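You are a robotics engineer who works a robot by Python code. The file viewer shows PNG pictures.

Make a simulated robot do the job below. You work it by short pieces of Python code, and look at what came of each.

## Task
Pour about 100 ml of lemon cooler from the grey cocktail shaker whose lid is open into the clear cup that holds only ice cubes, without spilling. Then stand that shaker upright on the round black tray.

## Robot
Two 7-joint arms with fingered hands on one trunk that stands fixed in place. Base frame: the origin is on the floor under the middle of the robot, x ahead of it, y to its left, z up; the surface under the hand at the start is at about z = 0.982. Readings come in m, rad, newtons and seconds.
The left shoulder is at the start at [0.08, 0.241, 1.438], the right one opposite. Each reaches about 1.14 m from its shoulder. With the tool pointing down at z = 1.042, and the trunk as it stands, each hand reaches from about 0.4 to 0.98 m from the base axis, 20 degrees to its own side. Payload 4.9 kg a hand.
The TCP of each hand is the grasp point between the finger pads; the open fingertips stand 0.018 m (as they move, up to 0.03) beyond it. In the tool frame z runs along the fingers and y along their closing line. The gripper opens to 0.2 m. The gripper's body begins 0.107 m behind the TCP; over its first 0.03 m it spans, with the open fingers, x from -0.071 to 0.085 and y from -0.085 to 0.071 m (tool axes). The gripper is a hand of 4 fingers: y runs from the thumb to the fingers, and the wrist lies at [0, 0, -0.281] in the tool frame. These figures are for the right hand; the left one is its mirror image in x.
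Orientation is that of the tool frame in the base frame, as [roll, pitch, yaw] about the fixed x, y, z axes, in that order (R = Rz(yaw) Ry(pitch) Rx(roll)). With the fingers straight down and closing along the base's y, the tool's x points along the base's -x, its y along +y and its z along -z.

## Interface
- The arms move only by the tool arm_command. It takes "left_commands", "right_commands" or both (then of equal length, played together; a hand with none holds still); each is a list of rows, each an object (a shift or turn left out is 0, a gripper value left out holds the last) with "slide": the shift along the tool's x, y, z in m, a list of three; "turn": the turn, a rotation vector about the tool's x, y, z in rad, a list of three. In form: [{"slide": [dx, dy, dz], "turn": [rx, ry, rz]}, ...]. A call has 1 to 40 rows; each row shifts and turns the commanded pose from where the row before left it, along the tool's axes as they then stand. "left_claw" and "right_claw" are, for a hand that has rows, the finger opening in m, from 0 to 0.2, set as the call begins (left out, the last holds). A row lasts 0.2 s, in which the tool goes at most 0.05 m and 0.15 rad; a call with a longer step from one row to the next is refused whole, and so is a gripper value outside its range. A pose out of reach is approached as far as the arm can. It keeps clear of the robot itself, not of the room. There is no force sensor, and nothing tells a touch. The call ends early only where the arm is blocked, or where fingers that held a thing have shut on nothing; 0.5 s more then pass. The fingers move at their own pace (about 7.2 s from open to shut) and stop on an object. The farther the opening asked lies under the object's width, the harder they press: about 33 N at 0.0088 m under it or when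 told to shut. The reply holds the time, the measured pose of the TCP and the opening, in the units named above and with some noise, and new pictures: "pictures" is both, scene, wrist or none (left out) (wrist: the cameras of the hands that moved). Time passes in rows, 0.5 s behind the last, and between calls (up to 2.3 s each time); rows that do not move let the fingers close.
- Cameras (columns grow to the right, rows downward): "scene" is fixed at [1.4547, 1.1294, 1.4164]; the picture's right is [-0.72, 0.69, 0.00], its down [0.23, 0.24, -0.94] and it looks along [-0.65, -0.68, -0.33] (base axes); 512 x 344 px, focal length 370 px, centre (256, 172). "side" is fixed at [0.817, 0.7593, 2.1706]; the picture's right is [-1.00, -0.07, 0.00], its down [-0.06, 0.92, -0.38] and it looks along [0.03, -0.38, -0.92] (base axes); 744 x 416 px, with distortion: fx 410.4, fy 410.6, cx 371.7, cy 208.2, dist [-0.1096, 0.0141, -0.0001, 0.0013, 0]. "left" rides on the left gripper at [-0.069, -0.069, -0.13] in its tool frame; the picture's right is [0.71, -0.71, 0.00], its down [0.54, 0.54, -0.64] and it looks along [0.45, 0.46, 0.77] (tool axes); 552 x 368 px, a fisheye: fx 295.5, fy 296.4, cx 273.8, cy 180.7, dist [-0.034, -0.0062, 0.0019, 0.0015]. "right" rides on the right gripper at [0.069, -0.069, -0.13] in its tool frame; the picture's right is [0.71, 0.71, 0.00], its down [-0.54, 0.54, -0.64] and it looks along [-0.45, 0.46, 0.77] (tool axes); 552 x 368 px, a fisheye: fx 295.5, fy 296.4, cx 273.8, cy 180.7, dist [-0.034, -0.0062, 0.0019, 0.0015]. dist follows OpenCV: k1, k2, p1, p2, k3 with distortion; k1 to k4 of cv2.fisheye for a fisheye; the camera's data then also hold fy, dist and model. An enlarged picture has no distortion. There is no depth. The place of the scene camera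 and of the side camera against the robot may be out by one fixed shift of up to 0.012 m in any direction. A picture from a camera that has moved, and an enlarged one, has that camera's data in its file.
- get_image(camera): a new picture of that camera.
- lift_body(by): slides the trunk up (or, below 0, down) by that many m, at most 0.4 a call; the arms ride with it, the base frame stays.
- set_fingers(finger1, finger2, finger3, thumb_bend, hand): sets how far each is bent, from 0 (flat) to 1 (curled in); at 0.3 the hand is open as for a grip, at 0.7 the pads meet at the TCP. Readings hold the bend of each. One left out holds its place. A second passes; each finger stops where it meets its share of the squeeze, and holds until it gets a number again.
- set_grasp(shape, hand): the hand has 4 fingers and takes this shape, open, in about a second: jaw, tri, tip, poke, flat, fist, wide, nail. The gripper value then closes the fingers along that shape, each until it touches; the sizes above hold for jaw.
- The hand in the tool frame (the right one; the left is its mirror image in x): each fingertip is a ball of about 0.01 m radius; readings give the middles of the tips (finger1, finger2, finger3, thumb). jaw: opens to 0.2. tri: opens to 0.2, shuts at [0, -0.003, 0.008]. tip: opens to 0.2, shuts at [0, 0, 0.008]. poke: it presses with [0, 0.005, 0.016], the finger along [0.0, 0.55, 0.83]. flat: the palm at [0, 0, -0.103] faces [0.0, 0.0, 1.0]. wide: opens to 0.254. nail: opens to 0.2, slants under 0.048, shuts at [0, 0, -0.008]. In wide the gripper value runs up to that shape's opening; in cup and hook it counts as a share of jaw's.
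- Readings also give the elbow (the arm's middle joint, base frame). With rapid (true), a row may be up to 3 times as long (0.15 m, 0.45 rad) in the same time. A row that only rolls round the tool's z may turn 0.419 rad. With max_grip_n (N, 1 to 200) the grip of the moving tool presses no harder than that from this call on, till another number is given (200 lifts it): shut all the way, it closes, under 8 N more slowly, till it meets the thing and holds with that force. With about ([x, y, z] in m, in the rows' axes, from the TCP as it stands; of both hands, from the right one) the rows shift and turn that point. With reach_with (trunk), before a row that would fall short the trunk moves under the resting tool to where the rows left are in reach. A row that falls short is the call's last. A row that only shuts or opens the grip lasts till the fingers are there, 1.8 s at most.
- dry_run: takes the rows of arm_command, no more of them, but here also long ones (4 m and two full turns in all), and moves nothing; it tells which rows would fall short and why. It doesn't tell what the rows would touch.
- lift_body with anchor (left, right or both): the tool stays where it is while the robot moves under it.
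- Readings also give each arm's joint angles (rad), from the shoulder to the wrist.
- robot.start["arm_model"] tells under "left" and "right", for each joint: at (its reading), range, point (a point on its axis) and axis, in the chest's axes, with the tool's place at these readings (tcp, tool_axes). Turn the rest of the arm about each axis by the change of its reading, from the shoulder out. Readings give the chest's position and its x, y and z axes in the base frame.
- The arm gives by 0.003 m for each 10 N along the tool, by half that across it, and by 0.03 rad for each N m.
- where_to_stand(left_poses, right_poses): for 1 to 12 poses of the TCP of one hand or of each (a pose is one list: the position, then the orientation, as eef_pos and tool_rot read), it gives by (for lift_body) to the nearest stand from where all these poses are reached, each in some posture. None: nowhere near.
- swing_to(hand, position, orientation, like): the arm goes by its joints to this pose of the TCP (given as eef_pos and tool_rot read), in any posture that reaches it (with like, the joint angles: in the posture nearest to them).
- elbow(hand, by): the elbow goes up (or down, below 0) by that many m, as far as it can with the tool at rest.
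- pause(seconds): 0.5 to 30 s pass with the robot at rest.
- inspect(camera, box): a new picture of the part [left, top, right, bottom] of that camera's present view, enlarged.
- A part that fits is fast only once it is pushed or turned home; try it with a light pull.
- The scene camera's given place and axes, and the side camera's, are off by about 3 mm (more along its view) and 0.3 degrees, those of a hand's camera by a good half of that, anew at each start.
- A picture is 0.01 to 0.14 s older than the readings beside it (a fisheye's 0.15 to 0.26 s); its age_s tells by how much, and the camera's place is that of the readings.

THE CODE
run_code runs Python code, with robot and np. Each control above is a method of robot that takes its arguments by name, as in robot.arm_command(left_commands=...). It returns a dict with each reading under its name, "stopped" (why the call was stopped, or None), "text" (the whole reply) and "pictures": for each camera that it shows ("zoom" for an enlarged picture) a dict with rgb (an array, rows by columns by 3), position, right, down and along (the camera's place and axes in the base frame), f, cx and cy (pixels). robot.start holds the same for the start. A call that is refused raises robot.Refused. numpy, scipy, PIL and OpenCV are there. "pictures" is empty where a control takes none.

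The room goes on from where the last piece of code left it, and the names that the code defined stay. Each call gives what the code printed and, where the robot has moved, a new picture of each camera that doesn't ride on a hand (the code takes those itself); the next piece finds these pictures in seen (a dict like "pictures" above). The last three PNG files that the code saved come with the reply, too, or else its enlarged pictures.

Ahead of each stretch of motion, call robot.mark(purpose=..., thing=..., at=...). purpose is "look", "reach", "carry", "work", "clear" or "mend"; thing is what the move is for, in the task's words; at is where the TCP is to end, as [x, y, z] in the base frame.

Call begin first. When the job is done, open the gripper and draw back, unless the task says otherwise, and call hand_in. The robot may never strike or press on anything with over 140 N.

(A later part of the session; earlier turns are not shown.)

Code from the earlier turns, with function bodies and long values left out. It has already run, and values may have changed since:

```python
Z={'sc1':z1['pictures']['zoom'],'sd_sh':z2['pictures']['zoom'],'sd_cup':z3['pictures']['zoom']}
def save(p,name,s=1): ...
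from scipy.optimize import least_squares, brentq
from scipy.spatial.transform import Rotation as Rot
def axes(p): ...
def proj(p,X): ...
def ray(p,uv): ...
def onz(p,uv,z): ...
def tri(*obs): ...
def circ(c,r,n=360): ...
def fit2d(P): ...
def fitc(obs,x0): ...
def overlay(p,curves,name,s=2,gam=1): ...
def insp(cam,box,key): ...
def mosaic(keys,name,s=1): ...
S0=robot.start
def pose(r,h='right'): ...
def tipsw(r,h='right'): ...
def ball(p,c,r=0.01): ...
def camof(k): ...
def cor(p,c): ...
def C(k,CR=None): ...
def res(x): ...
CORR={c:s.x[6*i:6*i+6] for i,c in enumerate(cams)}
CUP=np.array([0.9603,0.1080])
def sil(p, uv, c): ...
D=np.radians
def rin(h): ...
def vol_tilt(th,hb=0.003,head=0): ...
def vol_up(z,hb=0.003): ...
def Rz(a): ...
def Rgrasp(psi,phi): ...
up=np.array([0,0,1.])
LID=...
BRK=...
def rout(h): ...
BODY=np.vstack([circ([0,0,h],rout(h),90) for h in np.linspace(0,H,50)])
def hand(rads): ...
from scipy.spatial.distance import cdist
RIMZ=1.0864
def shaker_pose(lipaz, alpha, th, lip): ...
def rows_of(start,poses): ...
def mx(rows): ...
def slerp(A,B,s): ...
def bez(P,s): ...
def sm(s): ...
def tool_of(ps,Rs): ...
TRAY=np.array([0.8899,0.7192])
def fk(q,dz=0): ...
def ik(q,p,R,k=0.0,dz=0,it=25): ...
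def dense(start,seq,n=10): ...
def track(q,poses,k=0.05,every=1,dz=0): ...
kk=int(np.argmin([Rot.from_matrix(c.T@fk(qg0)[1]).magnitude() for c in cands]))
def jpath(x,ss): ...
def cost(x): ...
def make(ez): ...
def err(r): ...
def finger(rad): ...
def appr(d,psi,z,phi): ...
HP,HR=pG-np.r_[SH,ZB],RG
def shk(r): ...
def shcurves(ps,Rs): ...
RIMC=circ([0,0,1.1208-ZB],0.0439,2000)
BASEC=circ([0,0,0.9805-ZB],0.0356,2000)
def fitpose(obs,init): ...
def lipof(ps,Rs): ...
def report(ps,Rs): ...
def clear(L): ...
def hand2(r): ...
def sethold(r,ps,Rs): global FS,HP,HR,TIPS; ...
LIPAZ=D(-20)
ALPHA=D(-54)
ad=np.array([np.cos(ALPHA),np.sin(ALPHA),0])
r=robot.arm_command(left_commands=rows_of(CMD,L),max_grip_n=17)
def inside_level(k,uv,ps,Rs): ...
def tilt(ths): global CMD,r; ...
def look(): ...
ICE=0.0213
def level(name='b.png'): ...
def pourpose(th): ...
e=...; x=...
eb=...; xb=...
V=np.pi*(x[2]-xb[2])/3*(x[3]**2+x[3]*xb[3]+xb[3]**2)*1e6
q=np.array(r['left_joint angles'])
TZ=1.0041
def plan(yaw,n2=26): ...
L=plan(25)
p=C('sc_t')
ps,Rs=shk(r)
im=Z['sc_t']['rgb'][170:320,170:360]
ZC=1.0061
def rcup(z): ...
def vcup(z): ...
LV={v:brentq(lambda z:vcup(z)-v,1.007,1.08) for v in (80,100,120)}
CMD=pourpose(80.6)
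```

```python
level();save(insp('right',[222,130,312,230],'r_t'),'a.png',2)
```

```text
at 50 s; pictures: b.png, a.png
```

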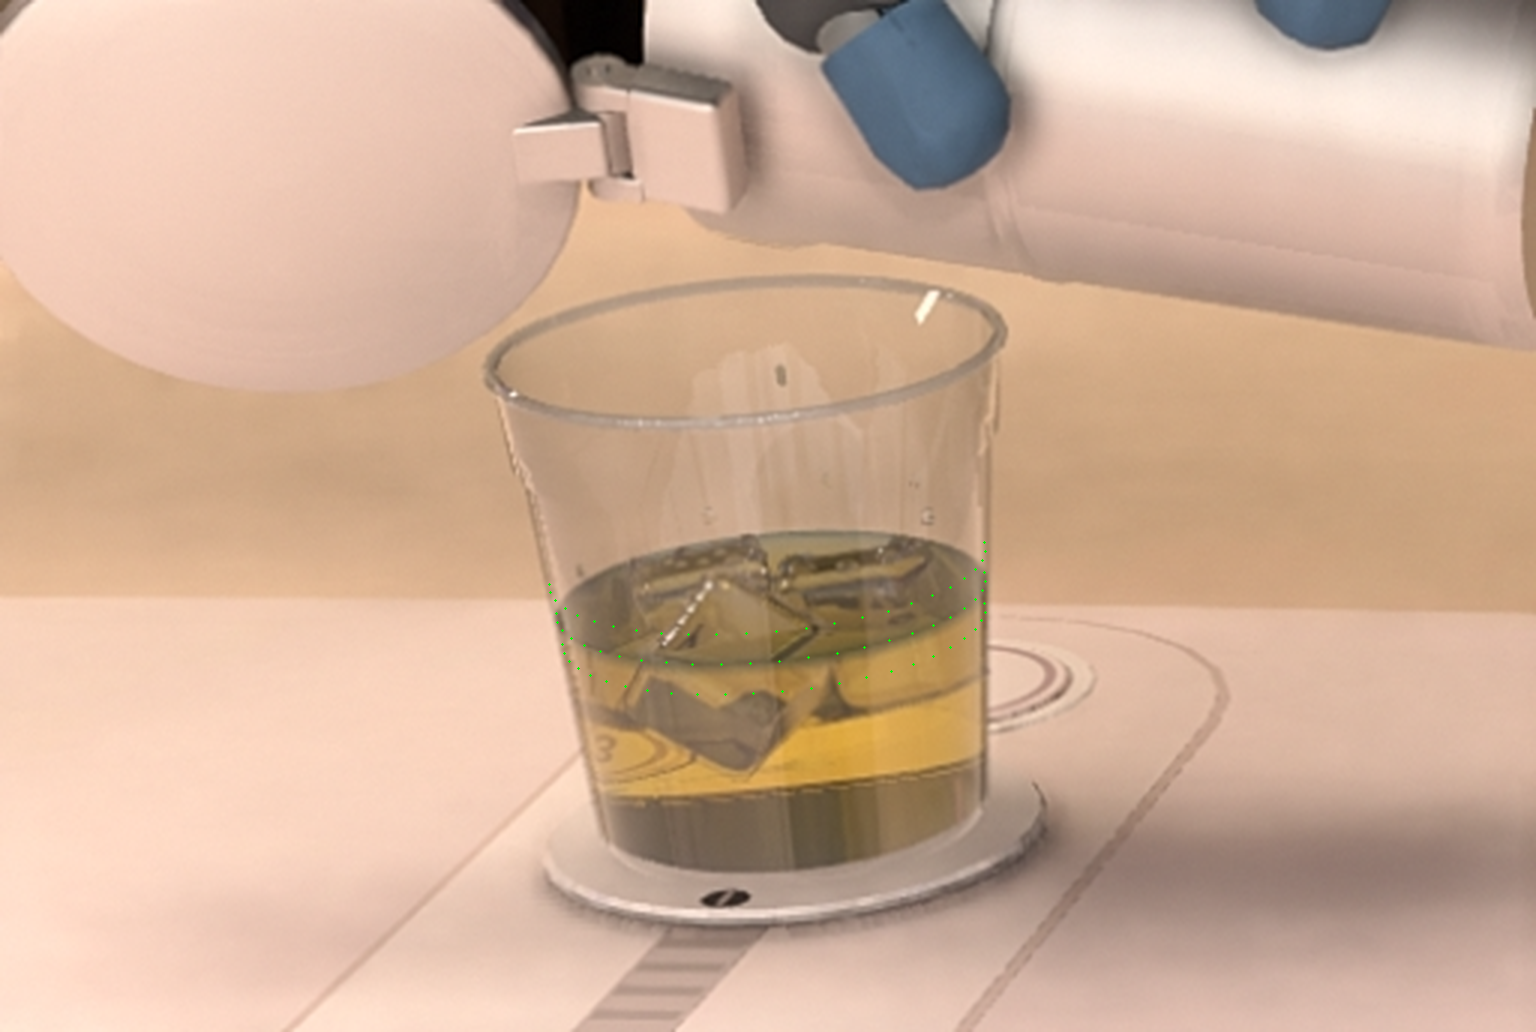

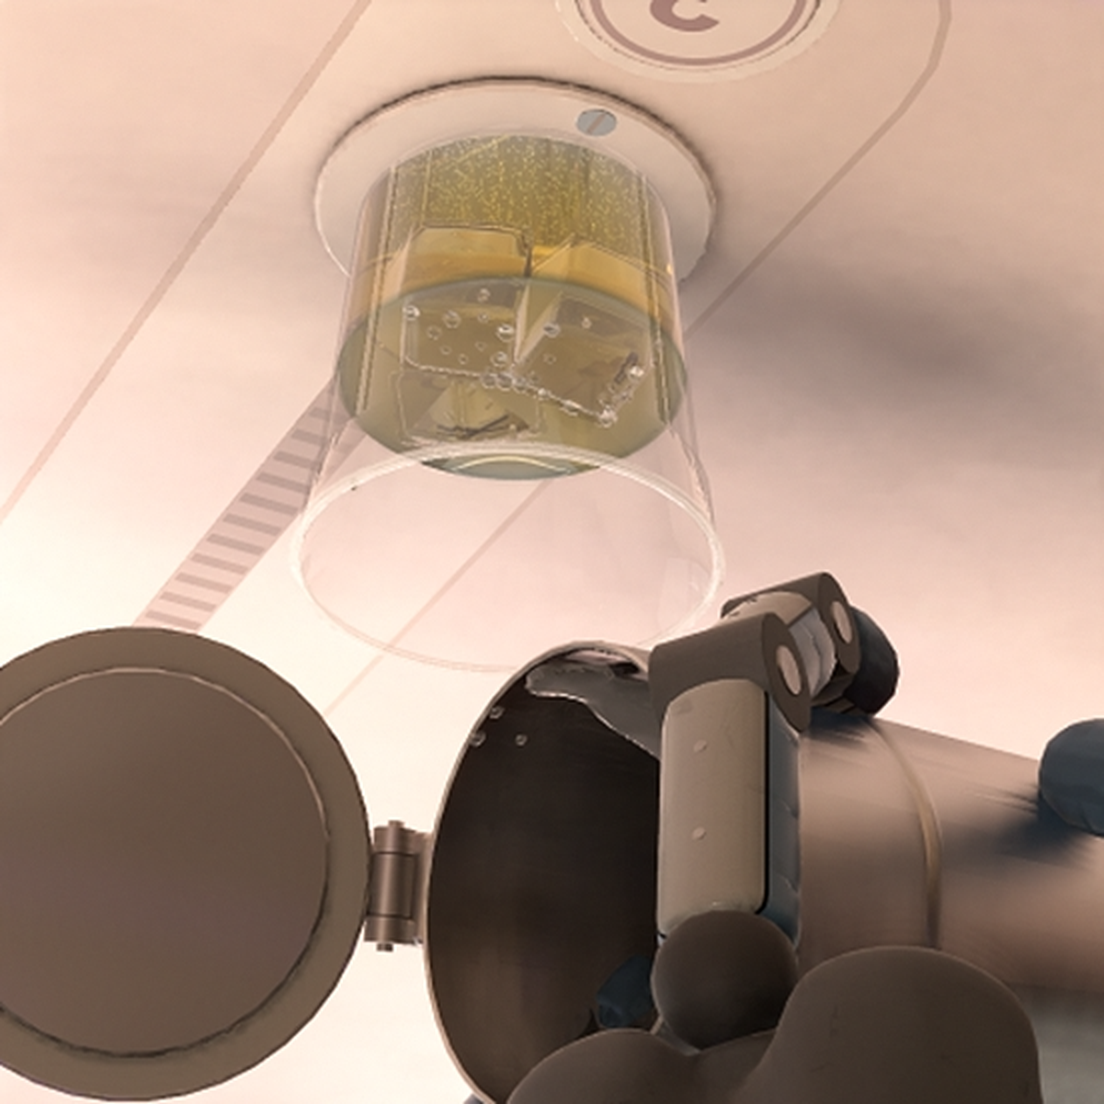

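```python
L=[tool_of(*shaker_pose(LIPAZ,ALPHA,D(th),np.r_[CUP,RIMZ+np.interp(th,[61,81.8],[0.050,0.023])]+np.interp(th,[61,72,81.8],[-0.016,-0.005,-0.004])*ad)) for th in (80.5,78,74.5,70,65.5,62.5,61)]
assert clear(L)[0].min()>0.01
r=robot.arm_command(left_commands=rows_of(CMD,L));CMD=L[-1];sl=np.abs(np.array(r['left_fingertips'])-TIPS).max();print(sl);err(r);assert sl<0.003
PL=TRAY+[-0.005,-0.005];p0,R0=CMD;pe,Re=tool_of(np.r_[PL,TZ+0.025],Rz(D(12)));n=26
L=[(bez([p0,p0-0.13*ad+[0,0,0.04],pe+[-0.01,-0.08,0.08],pe],sm((i+1)/n)),slerp(R0,Re,sm((i+1)/(n-4)))) for i in range(n)]
rows=rows_of(CMD,L);c=clear(L);print(mx(rows),c);assert c[0].min()>0.02
t_=robot.dry_run(left_commands=rows)['text'];assert t_.startswith('every'),t_
robot.mark(purpose='carry',thing='grey cocktail shaker to the round black tray',at=[float(v) for v in pe-[0,0,0.025]])
r=robot.arm_command(left_commands=rows);CMD=L[-1];err(r);print(np.array(r['left_fingertips'])-TIPS,r['left_elbow'],r['left_joint angles'])
def around(cam,key,X,m=6):
    q_=proj(cor(S0['pictures'][cam],CORR[cam]),X);W,Hh=(512,344) if cam=='scene' else (744,416)
    return insp(cam,[max(0,q_[:,0].min()-m),max(0,q_[:,1].min()-m),min(W,q_[:,0].max()+m),min(Hh,q_[:,1].max()+m)],key)
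ps,Rs=shk(r);around('scene','sc_t',ps+BODY@Rs.T);around('side','sd_t',ps+BODY@Rs.T,20);insp('left',[115,30,515,300],'l_t2')
overlay(C('sc_t'),shcurves(ps,Rs),'a.png',3);overlay(C('sd_t'),shcurves(ps,Rs),'b.png');mosaic(['l_t','l_t2'],'c.png',1.6)
```

```text
0.001899999999999999
err [-0.0007  0.0007  0.0005] [-0.0013  0.0029 -0.0024] None
(np.float64(0.03712670782694543), np.float64(0.08905294914915163)) [[0.0306 0.0345 0.041  0.0499 0.0613 0.0753 0.0923 0.113  0.1376 0.1661 0.1978 0.2318 0.2672 0.3029 0.3343 0.3595 0.3828 0.404  0.4227 0.4386 0.4517
  0.4622 0.4701 0.4755 0.4785 0.4795]
 [1.0748 1.0757 1.077  1.0787 1.0806 1.0826 1.0846 1.0863 1.0877 1.0886 1.089  1.0887 1.0876 1.0857 1.0829 1.0791 1.0745 1.0691 1.0631 1.0566 1.05
  1.0435 1.0376 1.0331 1.0301 1.0291]]
err [-0.0004  0.0004 -0.0045] [-0.0067  0.0018 -0.0017] None
[[ 0.      0.      0.    ]
 [ 0.      0.      0.    ]
 [-0.0019  0.0001  0.0004]
 [ 0.      0.      0.    ]] [0.2378, 0.6035, 1.228] [1.262, 1.056, -1.349, 1.36, 0.56, -0.705, -1.696]
['l_t', 'l_t2'] [(552, 552, 3), (552, 552, 3)]
at 62 s; pictures: scene, side, a.png, b.png, c.png
```

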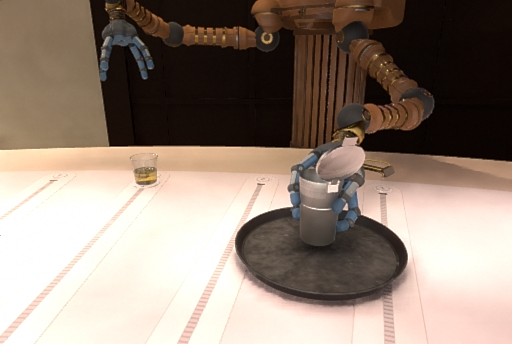

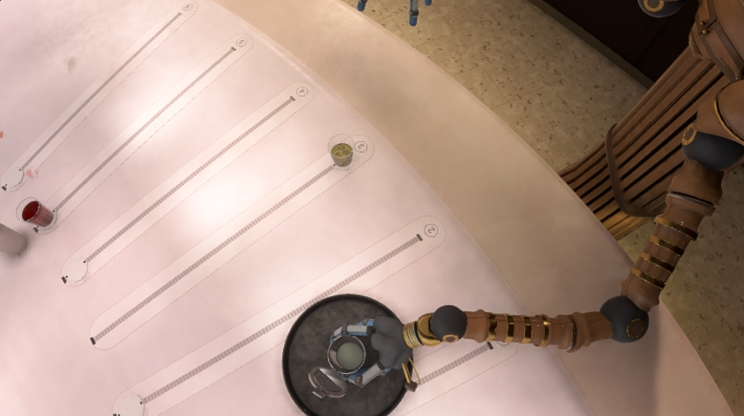

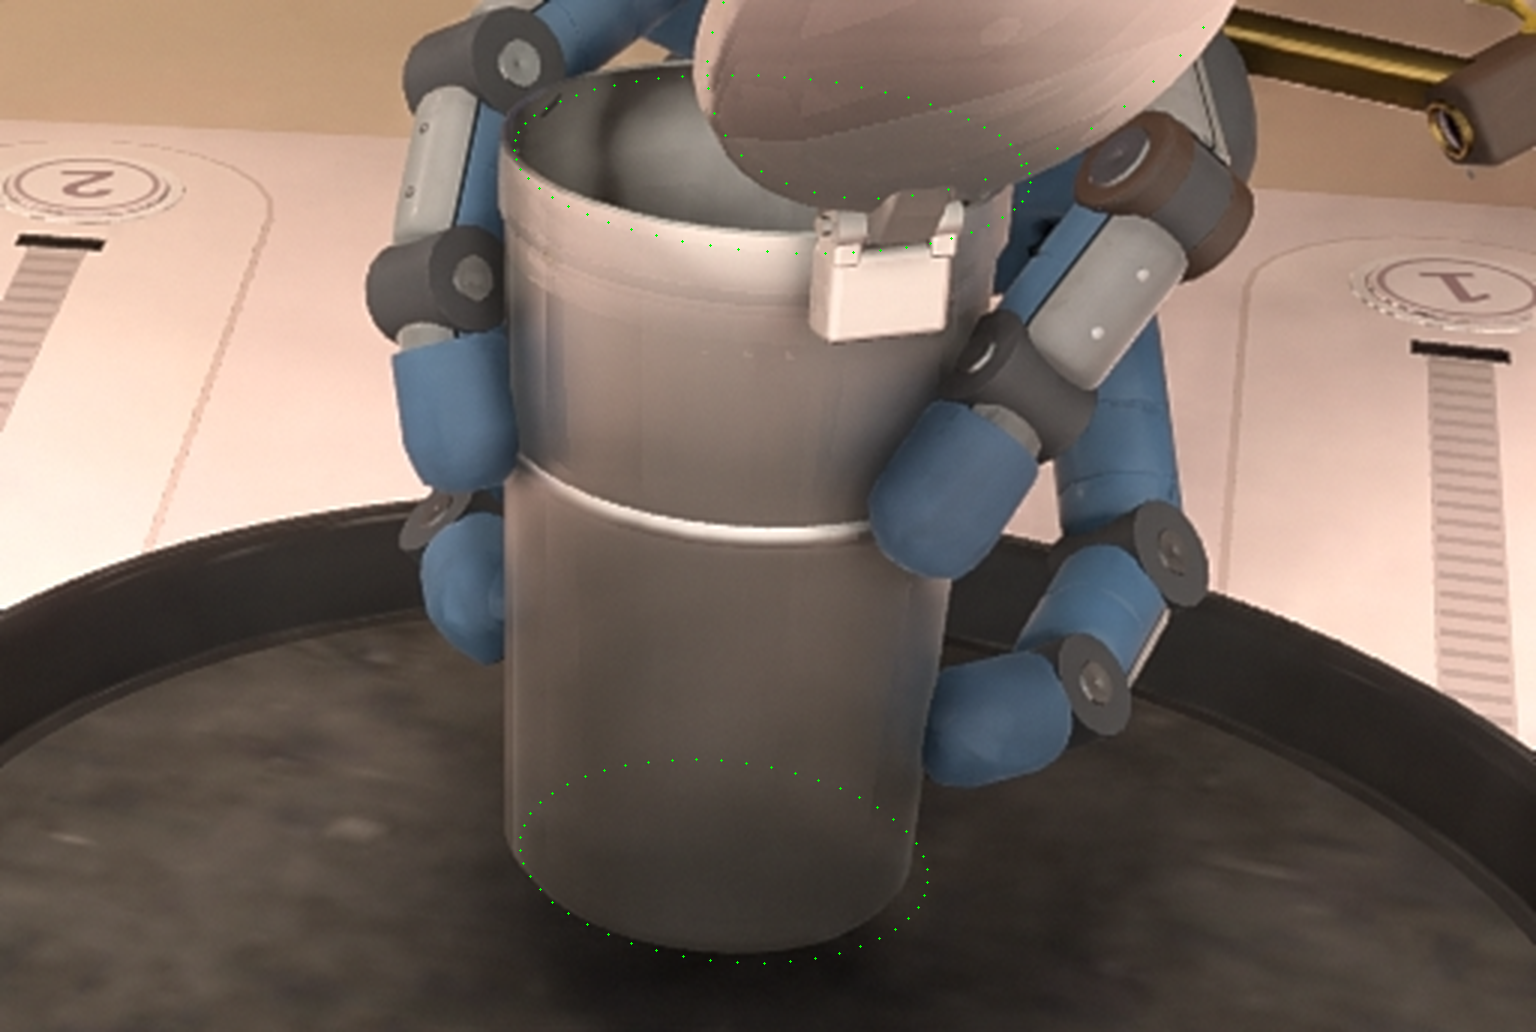

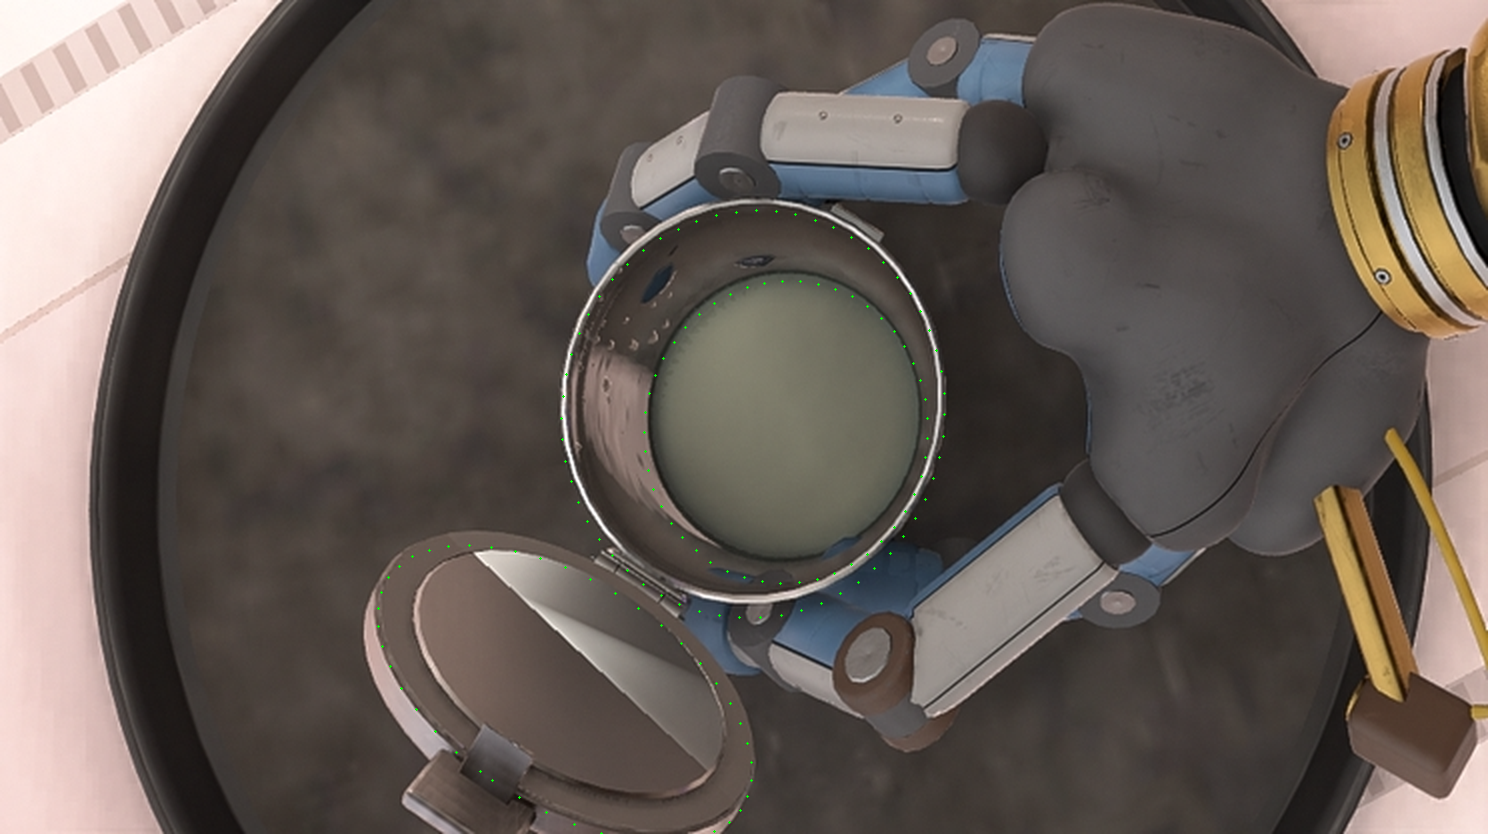

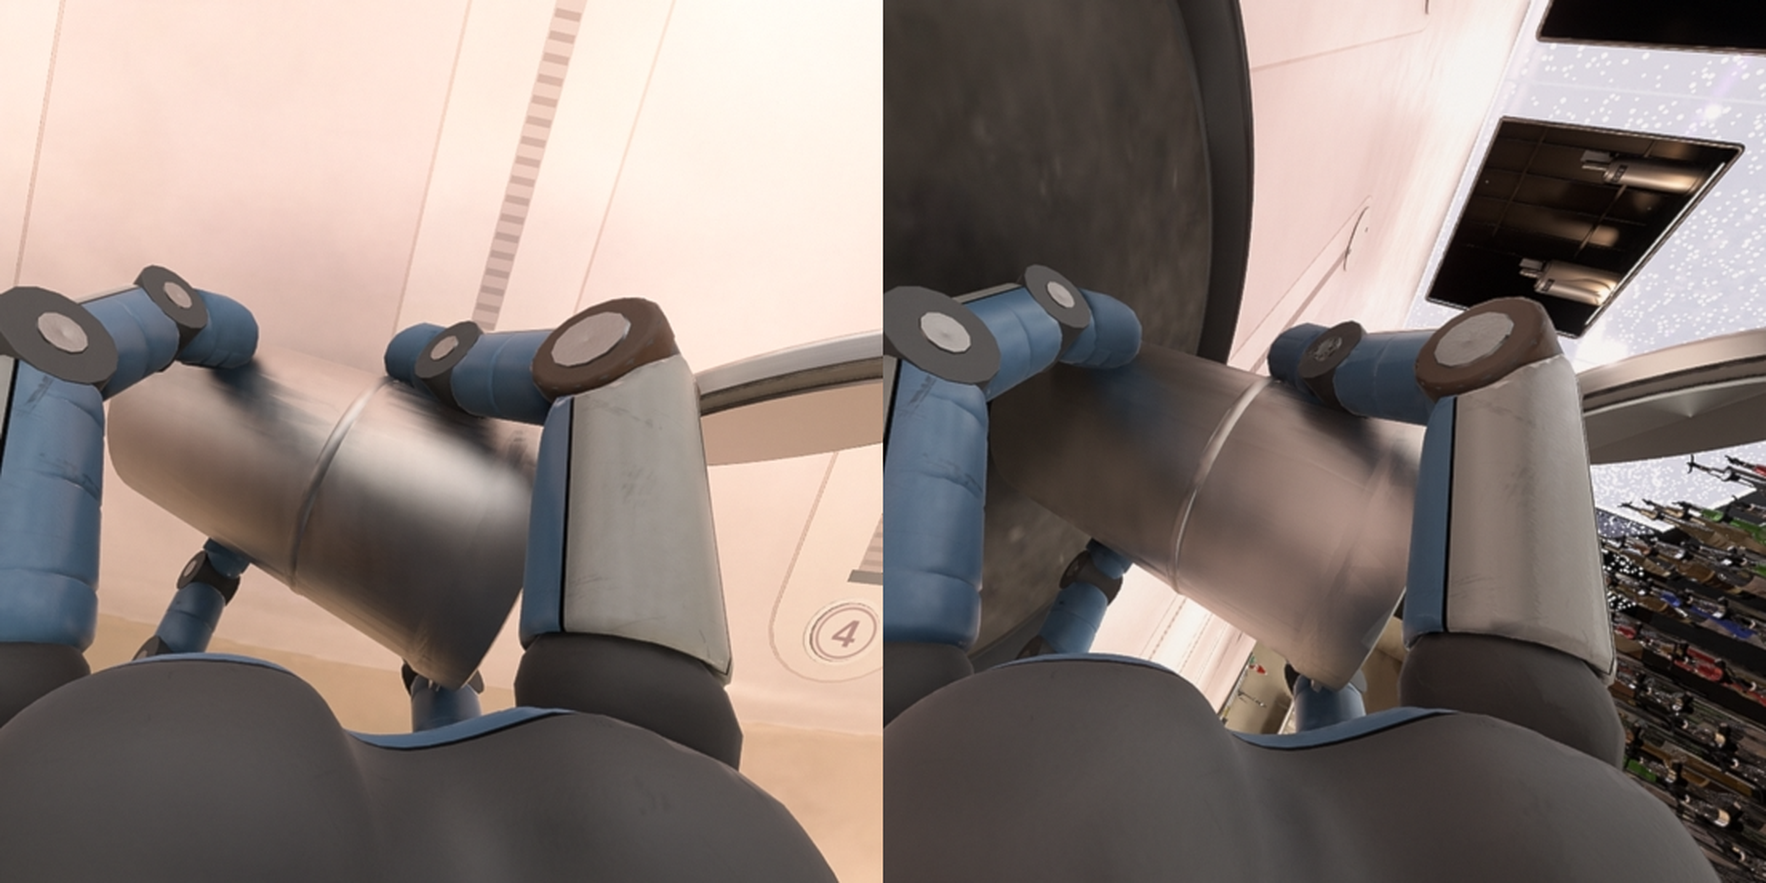

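```python
obs=[('sc_t',RIMC,np.array([(498,138),(530,92),(600,68),(680,61),(560,190),(660,220),(780,232)])*2/3),('sc_t','sil',np.array([(503,230),(504,500),(504,700),(504,810),(993,280),(949,600),(914,840)])*2/3),('sc_t',BASEC,np.array([(600,927),(740,953),(860,927)])*2/3),
('sd_t',RIMC,[(755,198),(560,400),(945,400),(750,604),(620,254),(892,255),(615,546),(888,543)])]
ps,Rs=fitpose(obs,shk(r));print(ps,Rs[:,2]);sethold(r,ps,Rs);print('tcp in shaker',HP)
CMD=pose(r,'left');fix=Rot.from_rotvec(np.cross(Rs[:,2],up)).as_matrix()
pS,RS=np.r_[ps[:2],TZ-0.0003],fix@Rs
pe,Re=tool_of(pS,RS);print(pe-CMD[0])
L=[(CMD[0]+(pe-CMD[0])*s_,slerp(CMD[1],Re,min(1,1.5*s_))) for s_ in (0.15,0.4,0.62,0.78,0.88,0.95,1)]
r=robot.arm_command(left_commands=rows_of(CMD,L));CMD=L[-1];err(r);print(np.array(r['left_fingertips'])-TIPS,shk(r)[0])
ps,Rs=shk(r);around('scene','sc_t',ps+BODY@Rs.T);insp('left',[115,30,515,300],'l_t3')
overlay(C('sc_t'),shcurves(ps,Rs),'a.png',3,0.6);mosaic(['l_t2','l_t3'],'c.png',1.6)
W=ps+np.vstack([BODY,LID,BRK])@Rs.T;p,R=pose(r,'left')
for rad in (.072,.076,.08,.086,.09):
    F=p+hand([rad]*4)@R.T;print(rad,'floor',round(F[:,2].min()-.012-TZ,4),[np.round([cdist(f+[0,0,dz],W).min()-.0105 for f in F.reshape(4,-1,3)],4) for dz in (0,.008)])
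```

```text
fit [ 0.0001 -0.0034  0.0028 -0.0049  0.0016  0.0228] 0.3222480396550717
[0.8844 0.7105 1.0274] [0.0032 0.0116 0.9999]
tips in shaker: r [0.0447 0.0453 0.046  0.0474] az [105.4844 -88.7862 -55.3181  65.4338] h [0.0325 0.0372 0.0819 0.0857]
tcp in shaker [0.0007 0.0006 0.0599]
[-0.0002 -0.0007 -0.0236]
err [ 0.0008 -0.0002  0.003 ] [-0.001  -0.0026 -0.0023] None
[[0. 0. 0.]
 [0. 0. 0.]
 [0. 0. 0.]
 [0. 0. 0.]] [0.8853 0.7102 1.0068]
['l_t2', 'l_t3'] [(552, 552, 3), (552, 552, 3)]
0.072 floor -0.0017 [array([0.0024, 0.0091, 0.0007, 0.0121]), array([0.002 , 0.0087, 0.0012, 0.0114])]
0.076 floor -0.0044 [array([0.0054, 0.0126, 0.0019, 0.0154]), array([0.005 , 0.0122, 0.003 , 0.0124])]
0.08 floor -0.0071 [array([0.0085, 0.016 , 0.0032, 0.0177]), array([0.0081, 0.0156, 0.0049, 0.0138])]
0.086 floor -0.0111 [array([0.0131, 0.0211, 0.0052, 0.0196]), array([0.0127, 0.0208, 0.0076, 0.0166])]
0.09 floor -0.0138 [array([0.0164, 0.0246, 0.0064, 0.0201]), array([0.0158, 0.0242, 0.0093, 0.0189])]
at 63 s; pictures: scene, side, a.png, c.png
```

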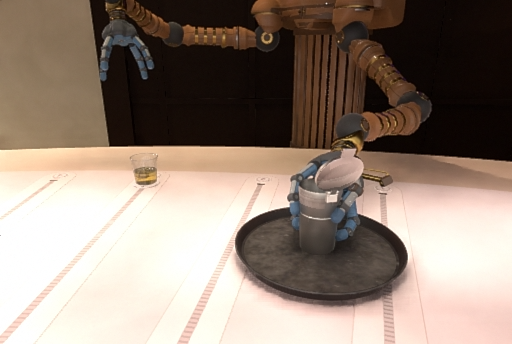

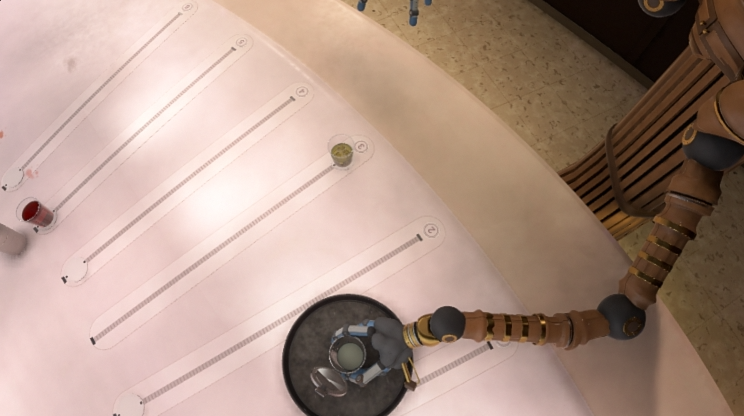

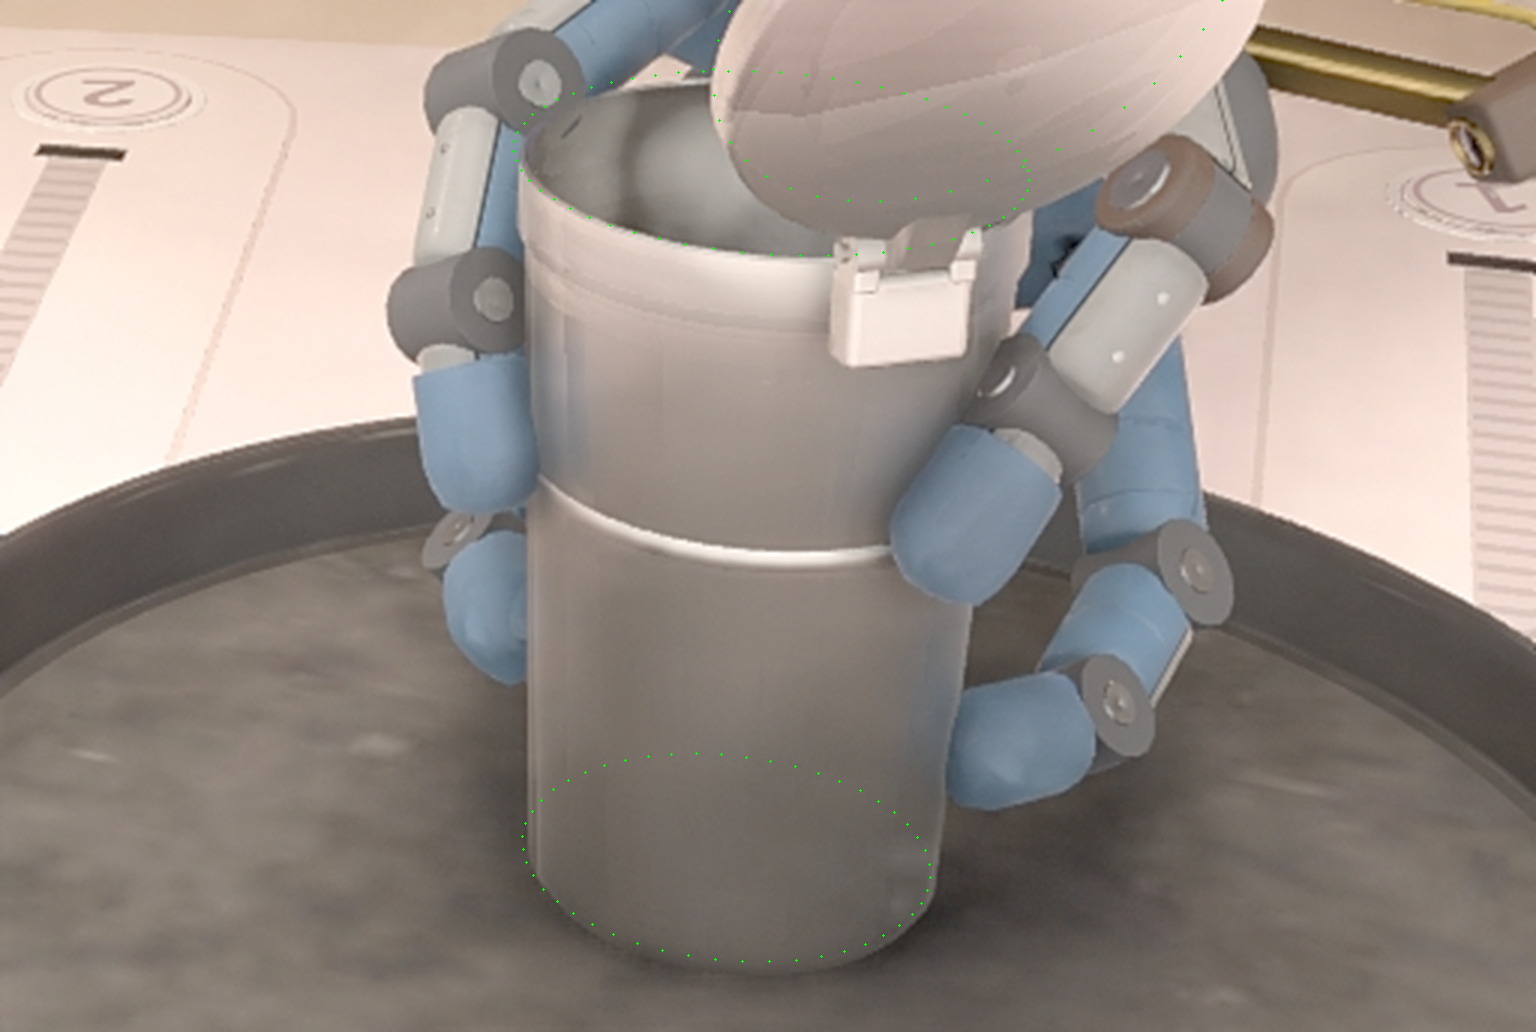

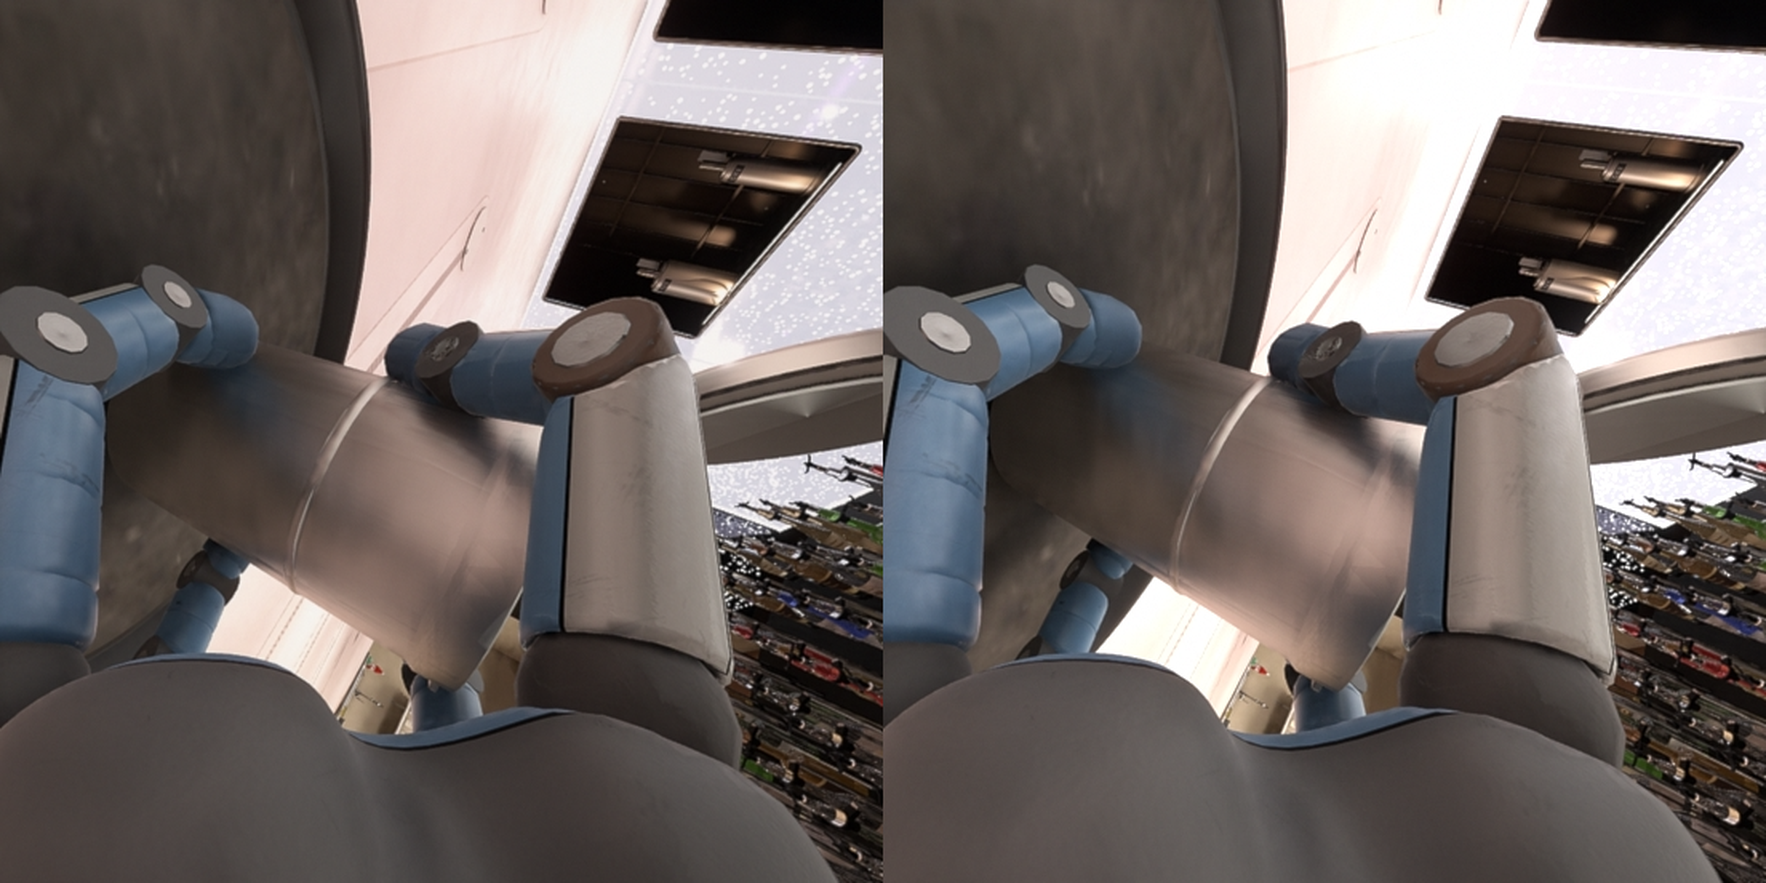

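```python
fwT=np.r_[R[:2,2],0];fwT/=np.linalg.norm(fwT)
robot.mark(purpose='clear',thing='grey cocktail shaker on the round black tray',at=[float(v) for v in p-0.17*fwT+[0,0,0.12]])
r=robot.arm_command(left_commands=[{'slide':[0,0,0],'turn':[0,0,0]}],left_claw=0.116);err(r);print(r['clock'],r['left_grip_width'],r['left_fingertips']);print(tipsw(r,'left'))
around('scene','sc_t',ps+BODY@Rs.T);around('side','sd_t',ps+BODY@Rs.T,20)
overlay(C('sc_t'),shcurves(ps,Rs),'a.png',3,0.6);overlay(C('sd_t'),shcurves(ps,Rs),'b.png')
```

```text
err [ 0.0009 -0.0014  0.0012] [-0.0023 -0.0041 -0.0013] None
64.7 0.1161 [[-0.0675, -0.0009, 0.0086], [0.0007, 0.0676, 0.008], [0.0673, 0.0008, 0.0078], [0.0001, -0.0681, 0.0077]]
[[0.8538 0.7442 1.0157]
 [0.8895 0.6548 1.0249]
 [0.9311 0.6802 1.1057]
 [0.8954 0.7692 1.0977]]
at 65 s; pictures: scene, side, a.png, b.png
```

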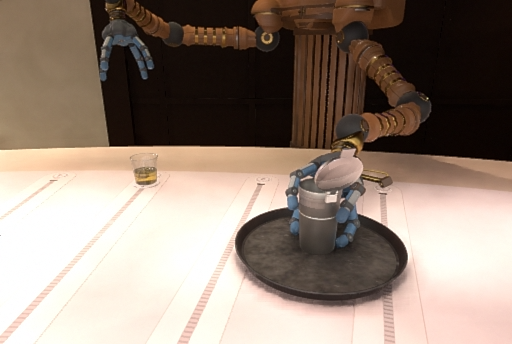

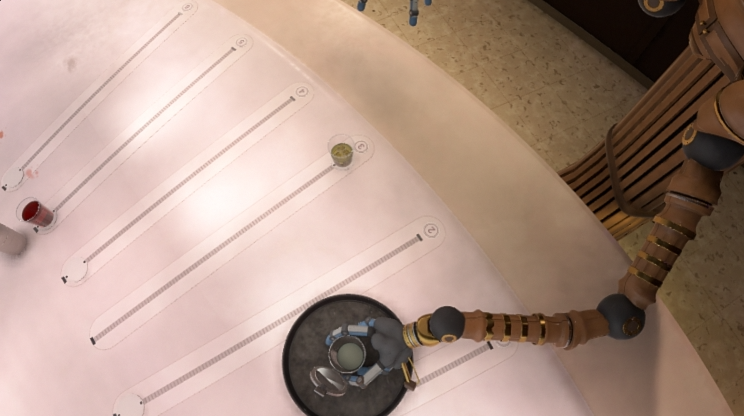

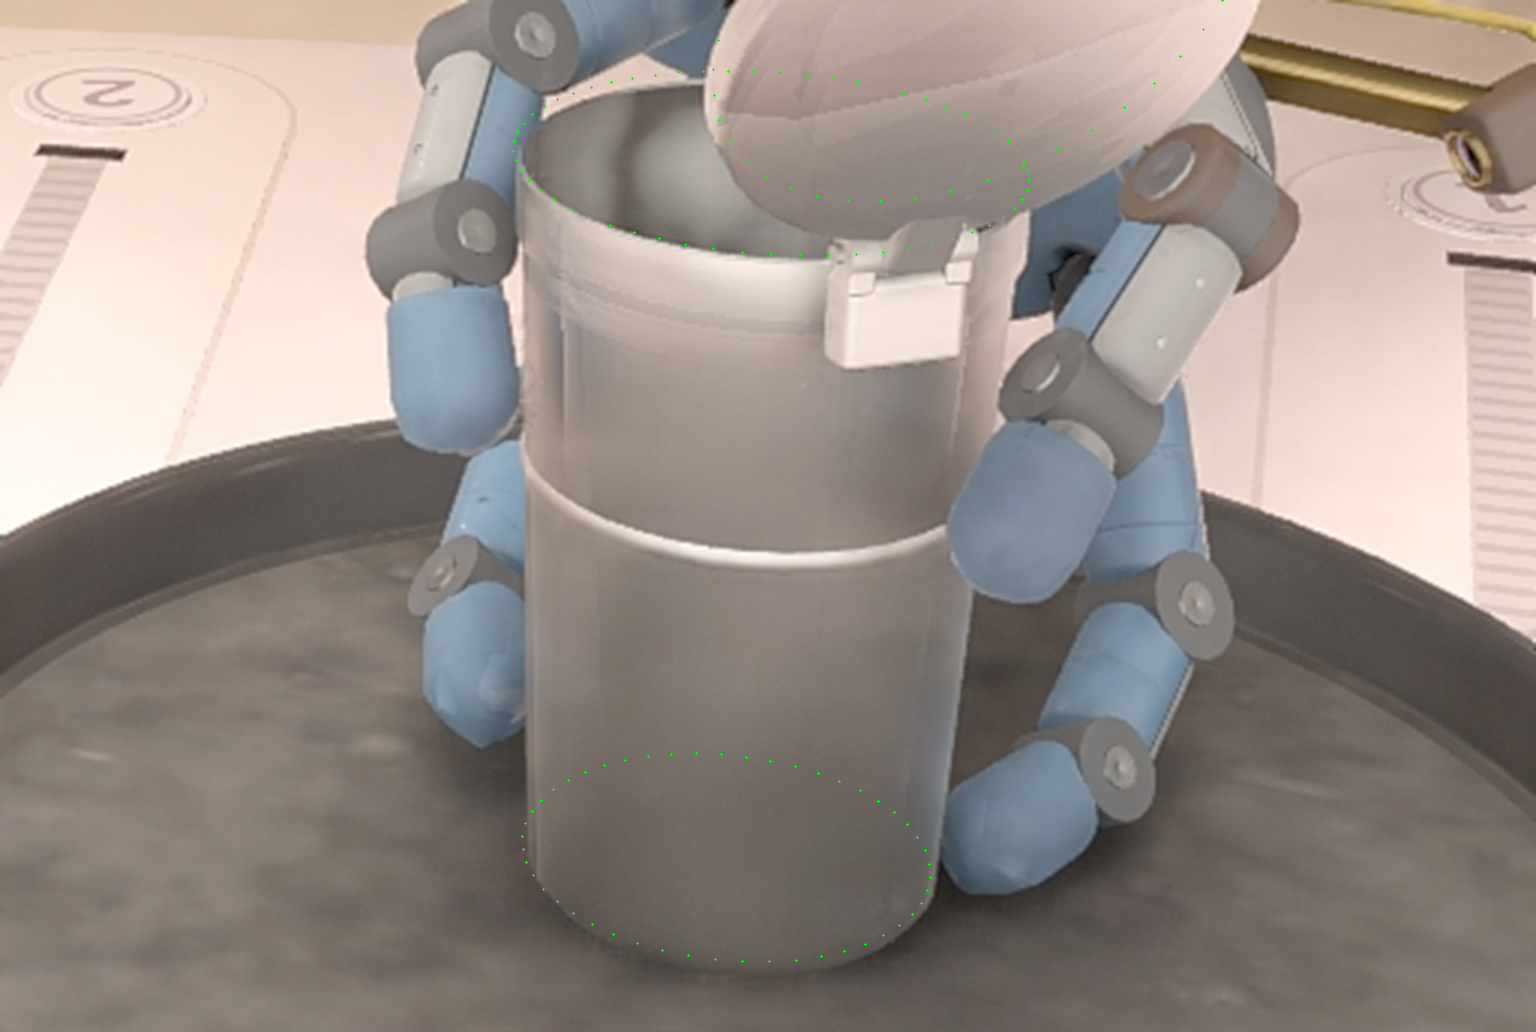

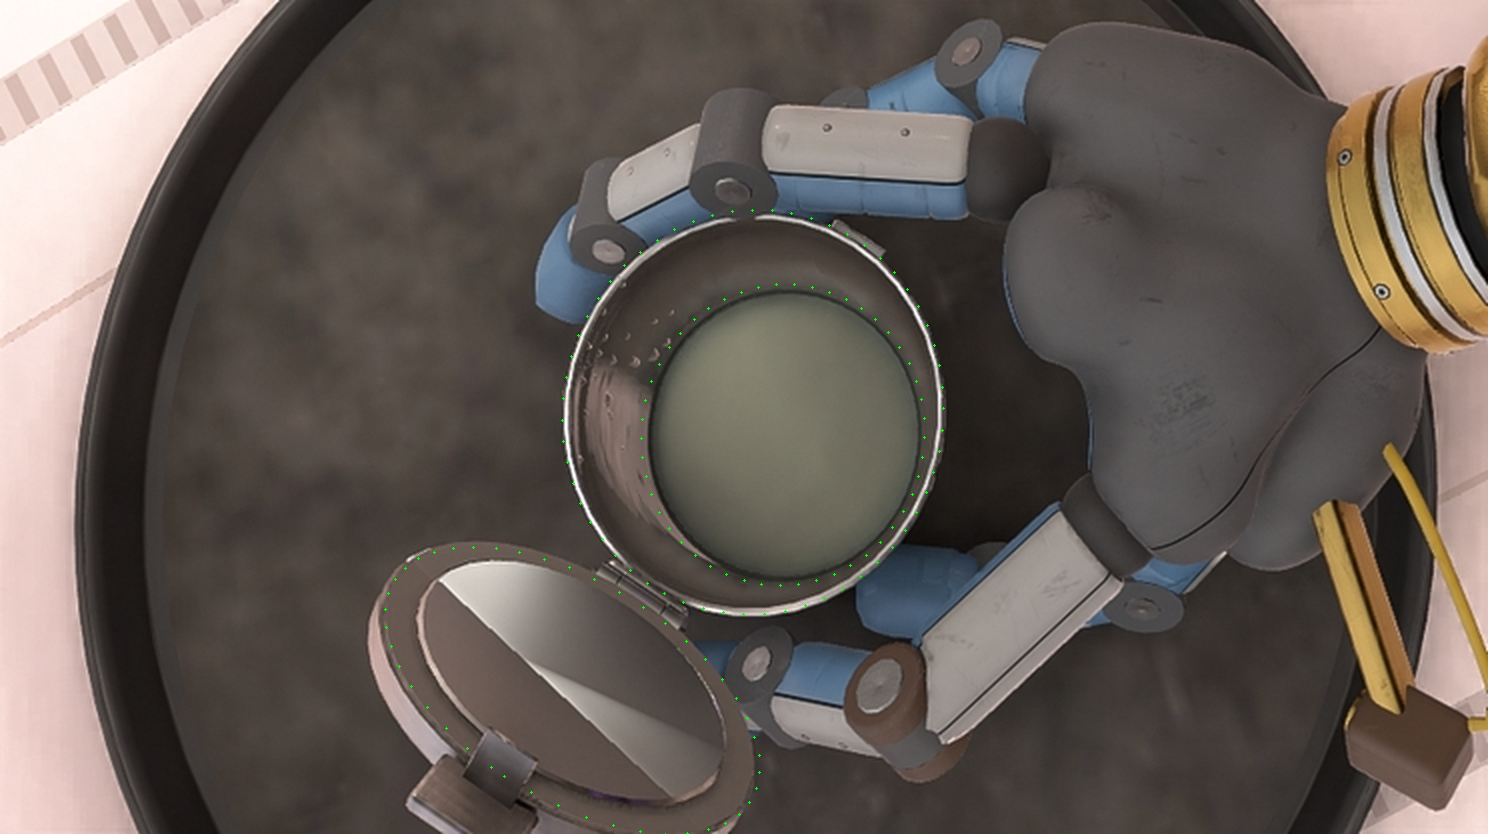

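```python
pS=np.array([0.8856,0.7104,1.005]);W=pS+np.vstack([BODY,LID,BRK])@Rs.T
CMD=pose(r,'left');p,R=CMD;lat=np.cross(up,fwT);yawT=np.arctan2(fwT[1],fwT[0])
Rsym=Rgrasp(yawT,np.arcsin(-R[2,2]))@Rz(kk*np.pi/2)
n=20;L=[]
for i in range(1,n+1):
    a=sm(i/6);b=sm((i-4)/(n-4))
    L.append((p+up*(0.016*min(1,i/8)+0.11*b**1.6)-0.19*b*fwT+0.001*a*lat,slerp(R,Rsym,a)))
ok=True
for lag in (0,1.5):
    o=[]
    for i,(q_,Q_) in enumerate([CMD]+L):
        rad=min(.11,0.068+0.00278*max(0,i-lag));F=q_+hand([rad]*4)@Q_.T;o.append((cdist(F,W).min()-.0105,F[:,2].min()-.0105-TZ,cdist(F,circ([*TRAY,1.024],.17)).min()-.011))
    o=np.array(o).T;print(o);ok&=bool(o[0,1:].min()>=o[0,0]-0.0003 and o[1,1:].min()>0 and o[0,6:].min()>0.003)
rows=rows_of(CMD,L);t_=robot.dry_run(left_commands=rows)['text'];print(t_,ok)
if ok and t_.startswith('every'):
    r=robot.arm_command(left_commands=rows,left_claw=0.2);CMD=L[-1];err(r);print(r['left_grip_width'],r['left_elbow'])
    insp('scene',[225,125,420,310],'sc_t');overlay(C('sc_t'),shcurves(pS,Rs),'a.png',2);save(insp('side',[280,100,470,300],'sd_t'),'b.png',2);save(insp('right',[200,90,340,220],'r_t'),'c.png',2)
```

```text
[[-0.0017  0.0007  0.0037  0.0065  0.0073  0.0066  0.0062  0.0096  0.0104  0.0114  0.0171  0.0282  0.0433  0.0609  0.0796  0.0984  0.115   0.1296
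   0.1411  0.1487  0.1514]
 [ 0.0006  0.001   0.002   0.0033  0.0047  0.0061  0.0074  0.0094  0.013   0.0162  0.0214  0.0283  0.0368  0.0466  0.057   0.0676  0.0791  0.0895
   0.0978  0.1033  0.1053]
 [ 0.05    0.0496  0.0492  0.0488  0.0486  0.0471  0.0432  0.0383  0.0341  0.0295  0.0244  0.0213  0.0212  0.0262  0.0381  0.0539  0.0705  0.0855
   0.0974  0.1052  0.108 ]]
[[-0.0017 -0.0014  0.0005  0.0038  0.0058  0.0046  0.0041  0.0075  0.0074  0.0086  0.014   0.0253  0.0407  0.0585  0.0774  0.0963  0.1142  0.1296
   0.1411  0.1487  0.1514]
 [ 0.0006  0.0029  0.0047  0.006   0.0073  0.0086  0.01    0.012   0.0155  0.0188  0.0239  0.0309  0.0394  0.0491  0.0596  0.0701  0.0801  0.0895
   0.0978  0.1033  0.1053]
 [ 0.05    0.0507  0.0508  0.0503  0.05    0.0483  0.0443  0.0391  0.0347  0.0305  0.0262  0.0231  0.0246  0.0288  0.0401  0.0551  0.0709  0.0855
   0.0974  0.1052  0.108 ]]
every row is in reach
left fingertips at the last pose, as now bent (base frame): [[0.673, 0.69, 1.147], [0.705, 0.598, 1.146], [0.75, 0.614, 1.227], [0.719, 0.705, 1.229]] True
err [-0.0019 -0.0004  0.0013] [0.0008 0.0007 0.004 ] None
0.1998 [0.0799, 0.6354, 1.2267]
at 69 s; pictures: scene, side, a.png, b.png, c.png
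```

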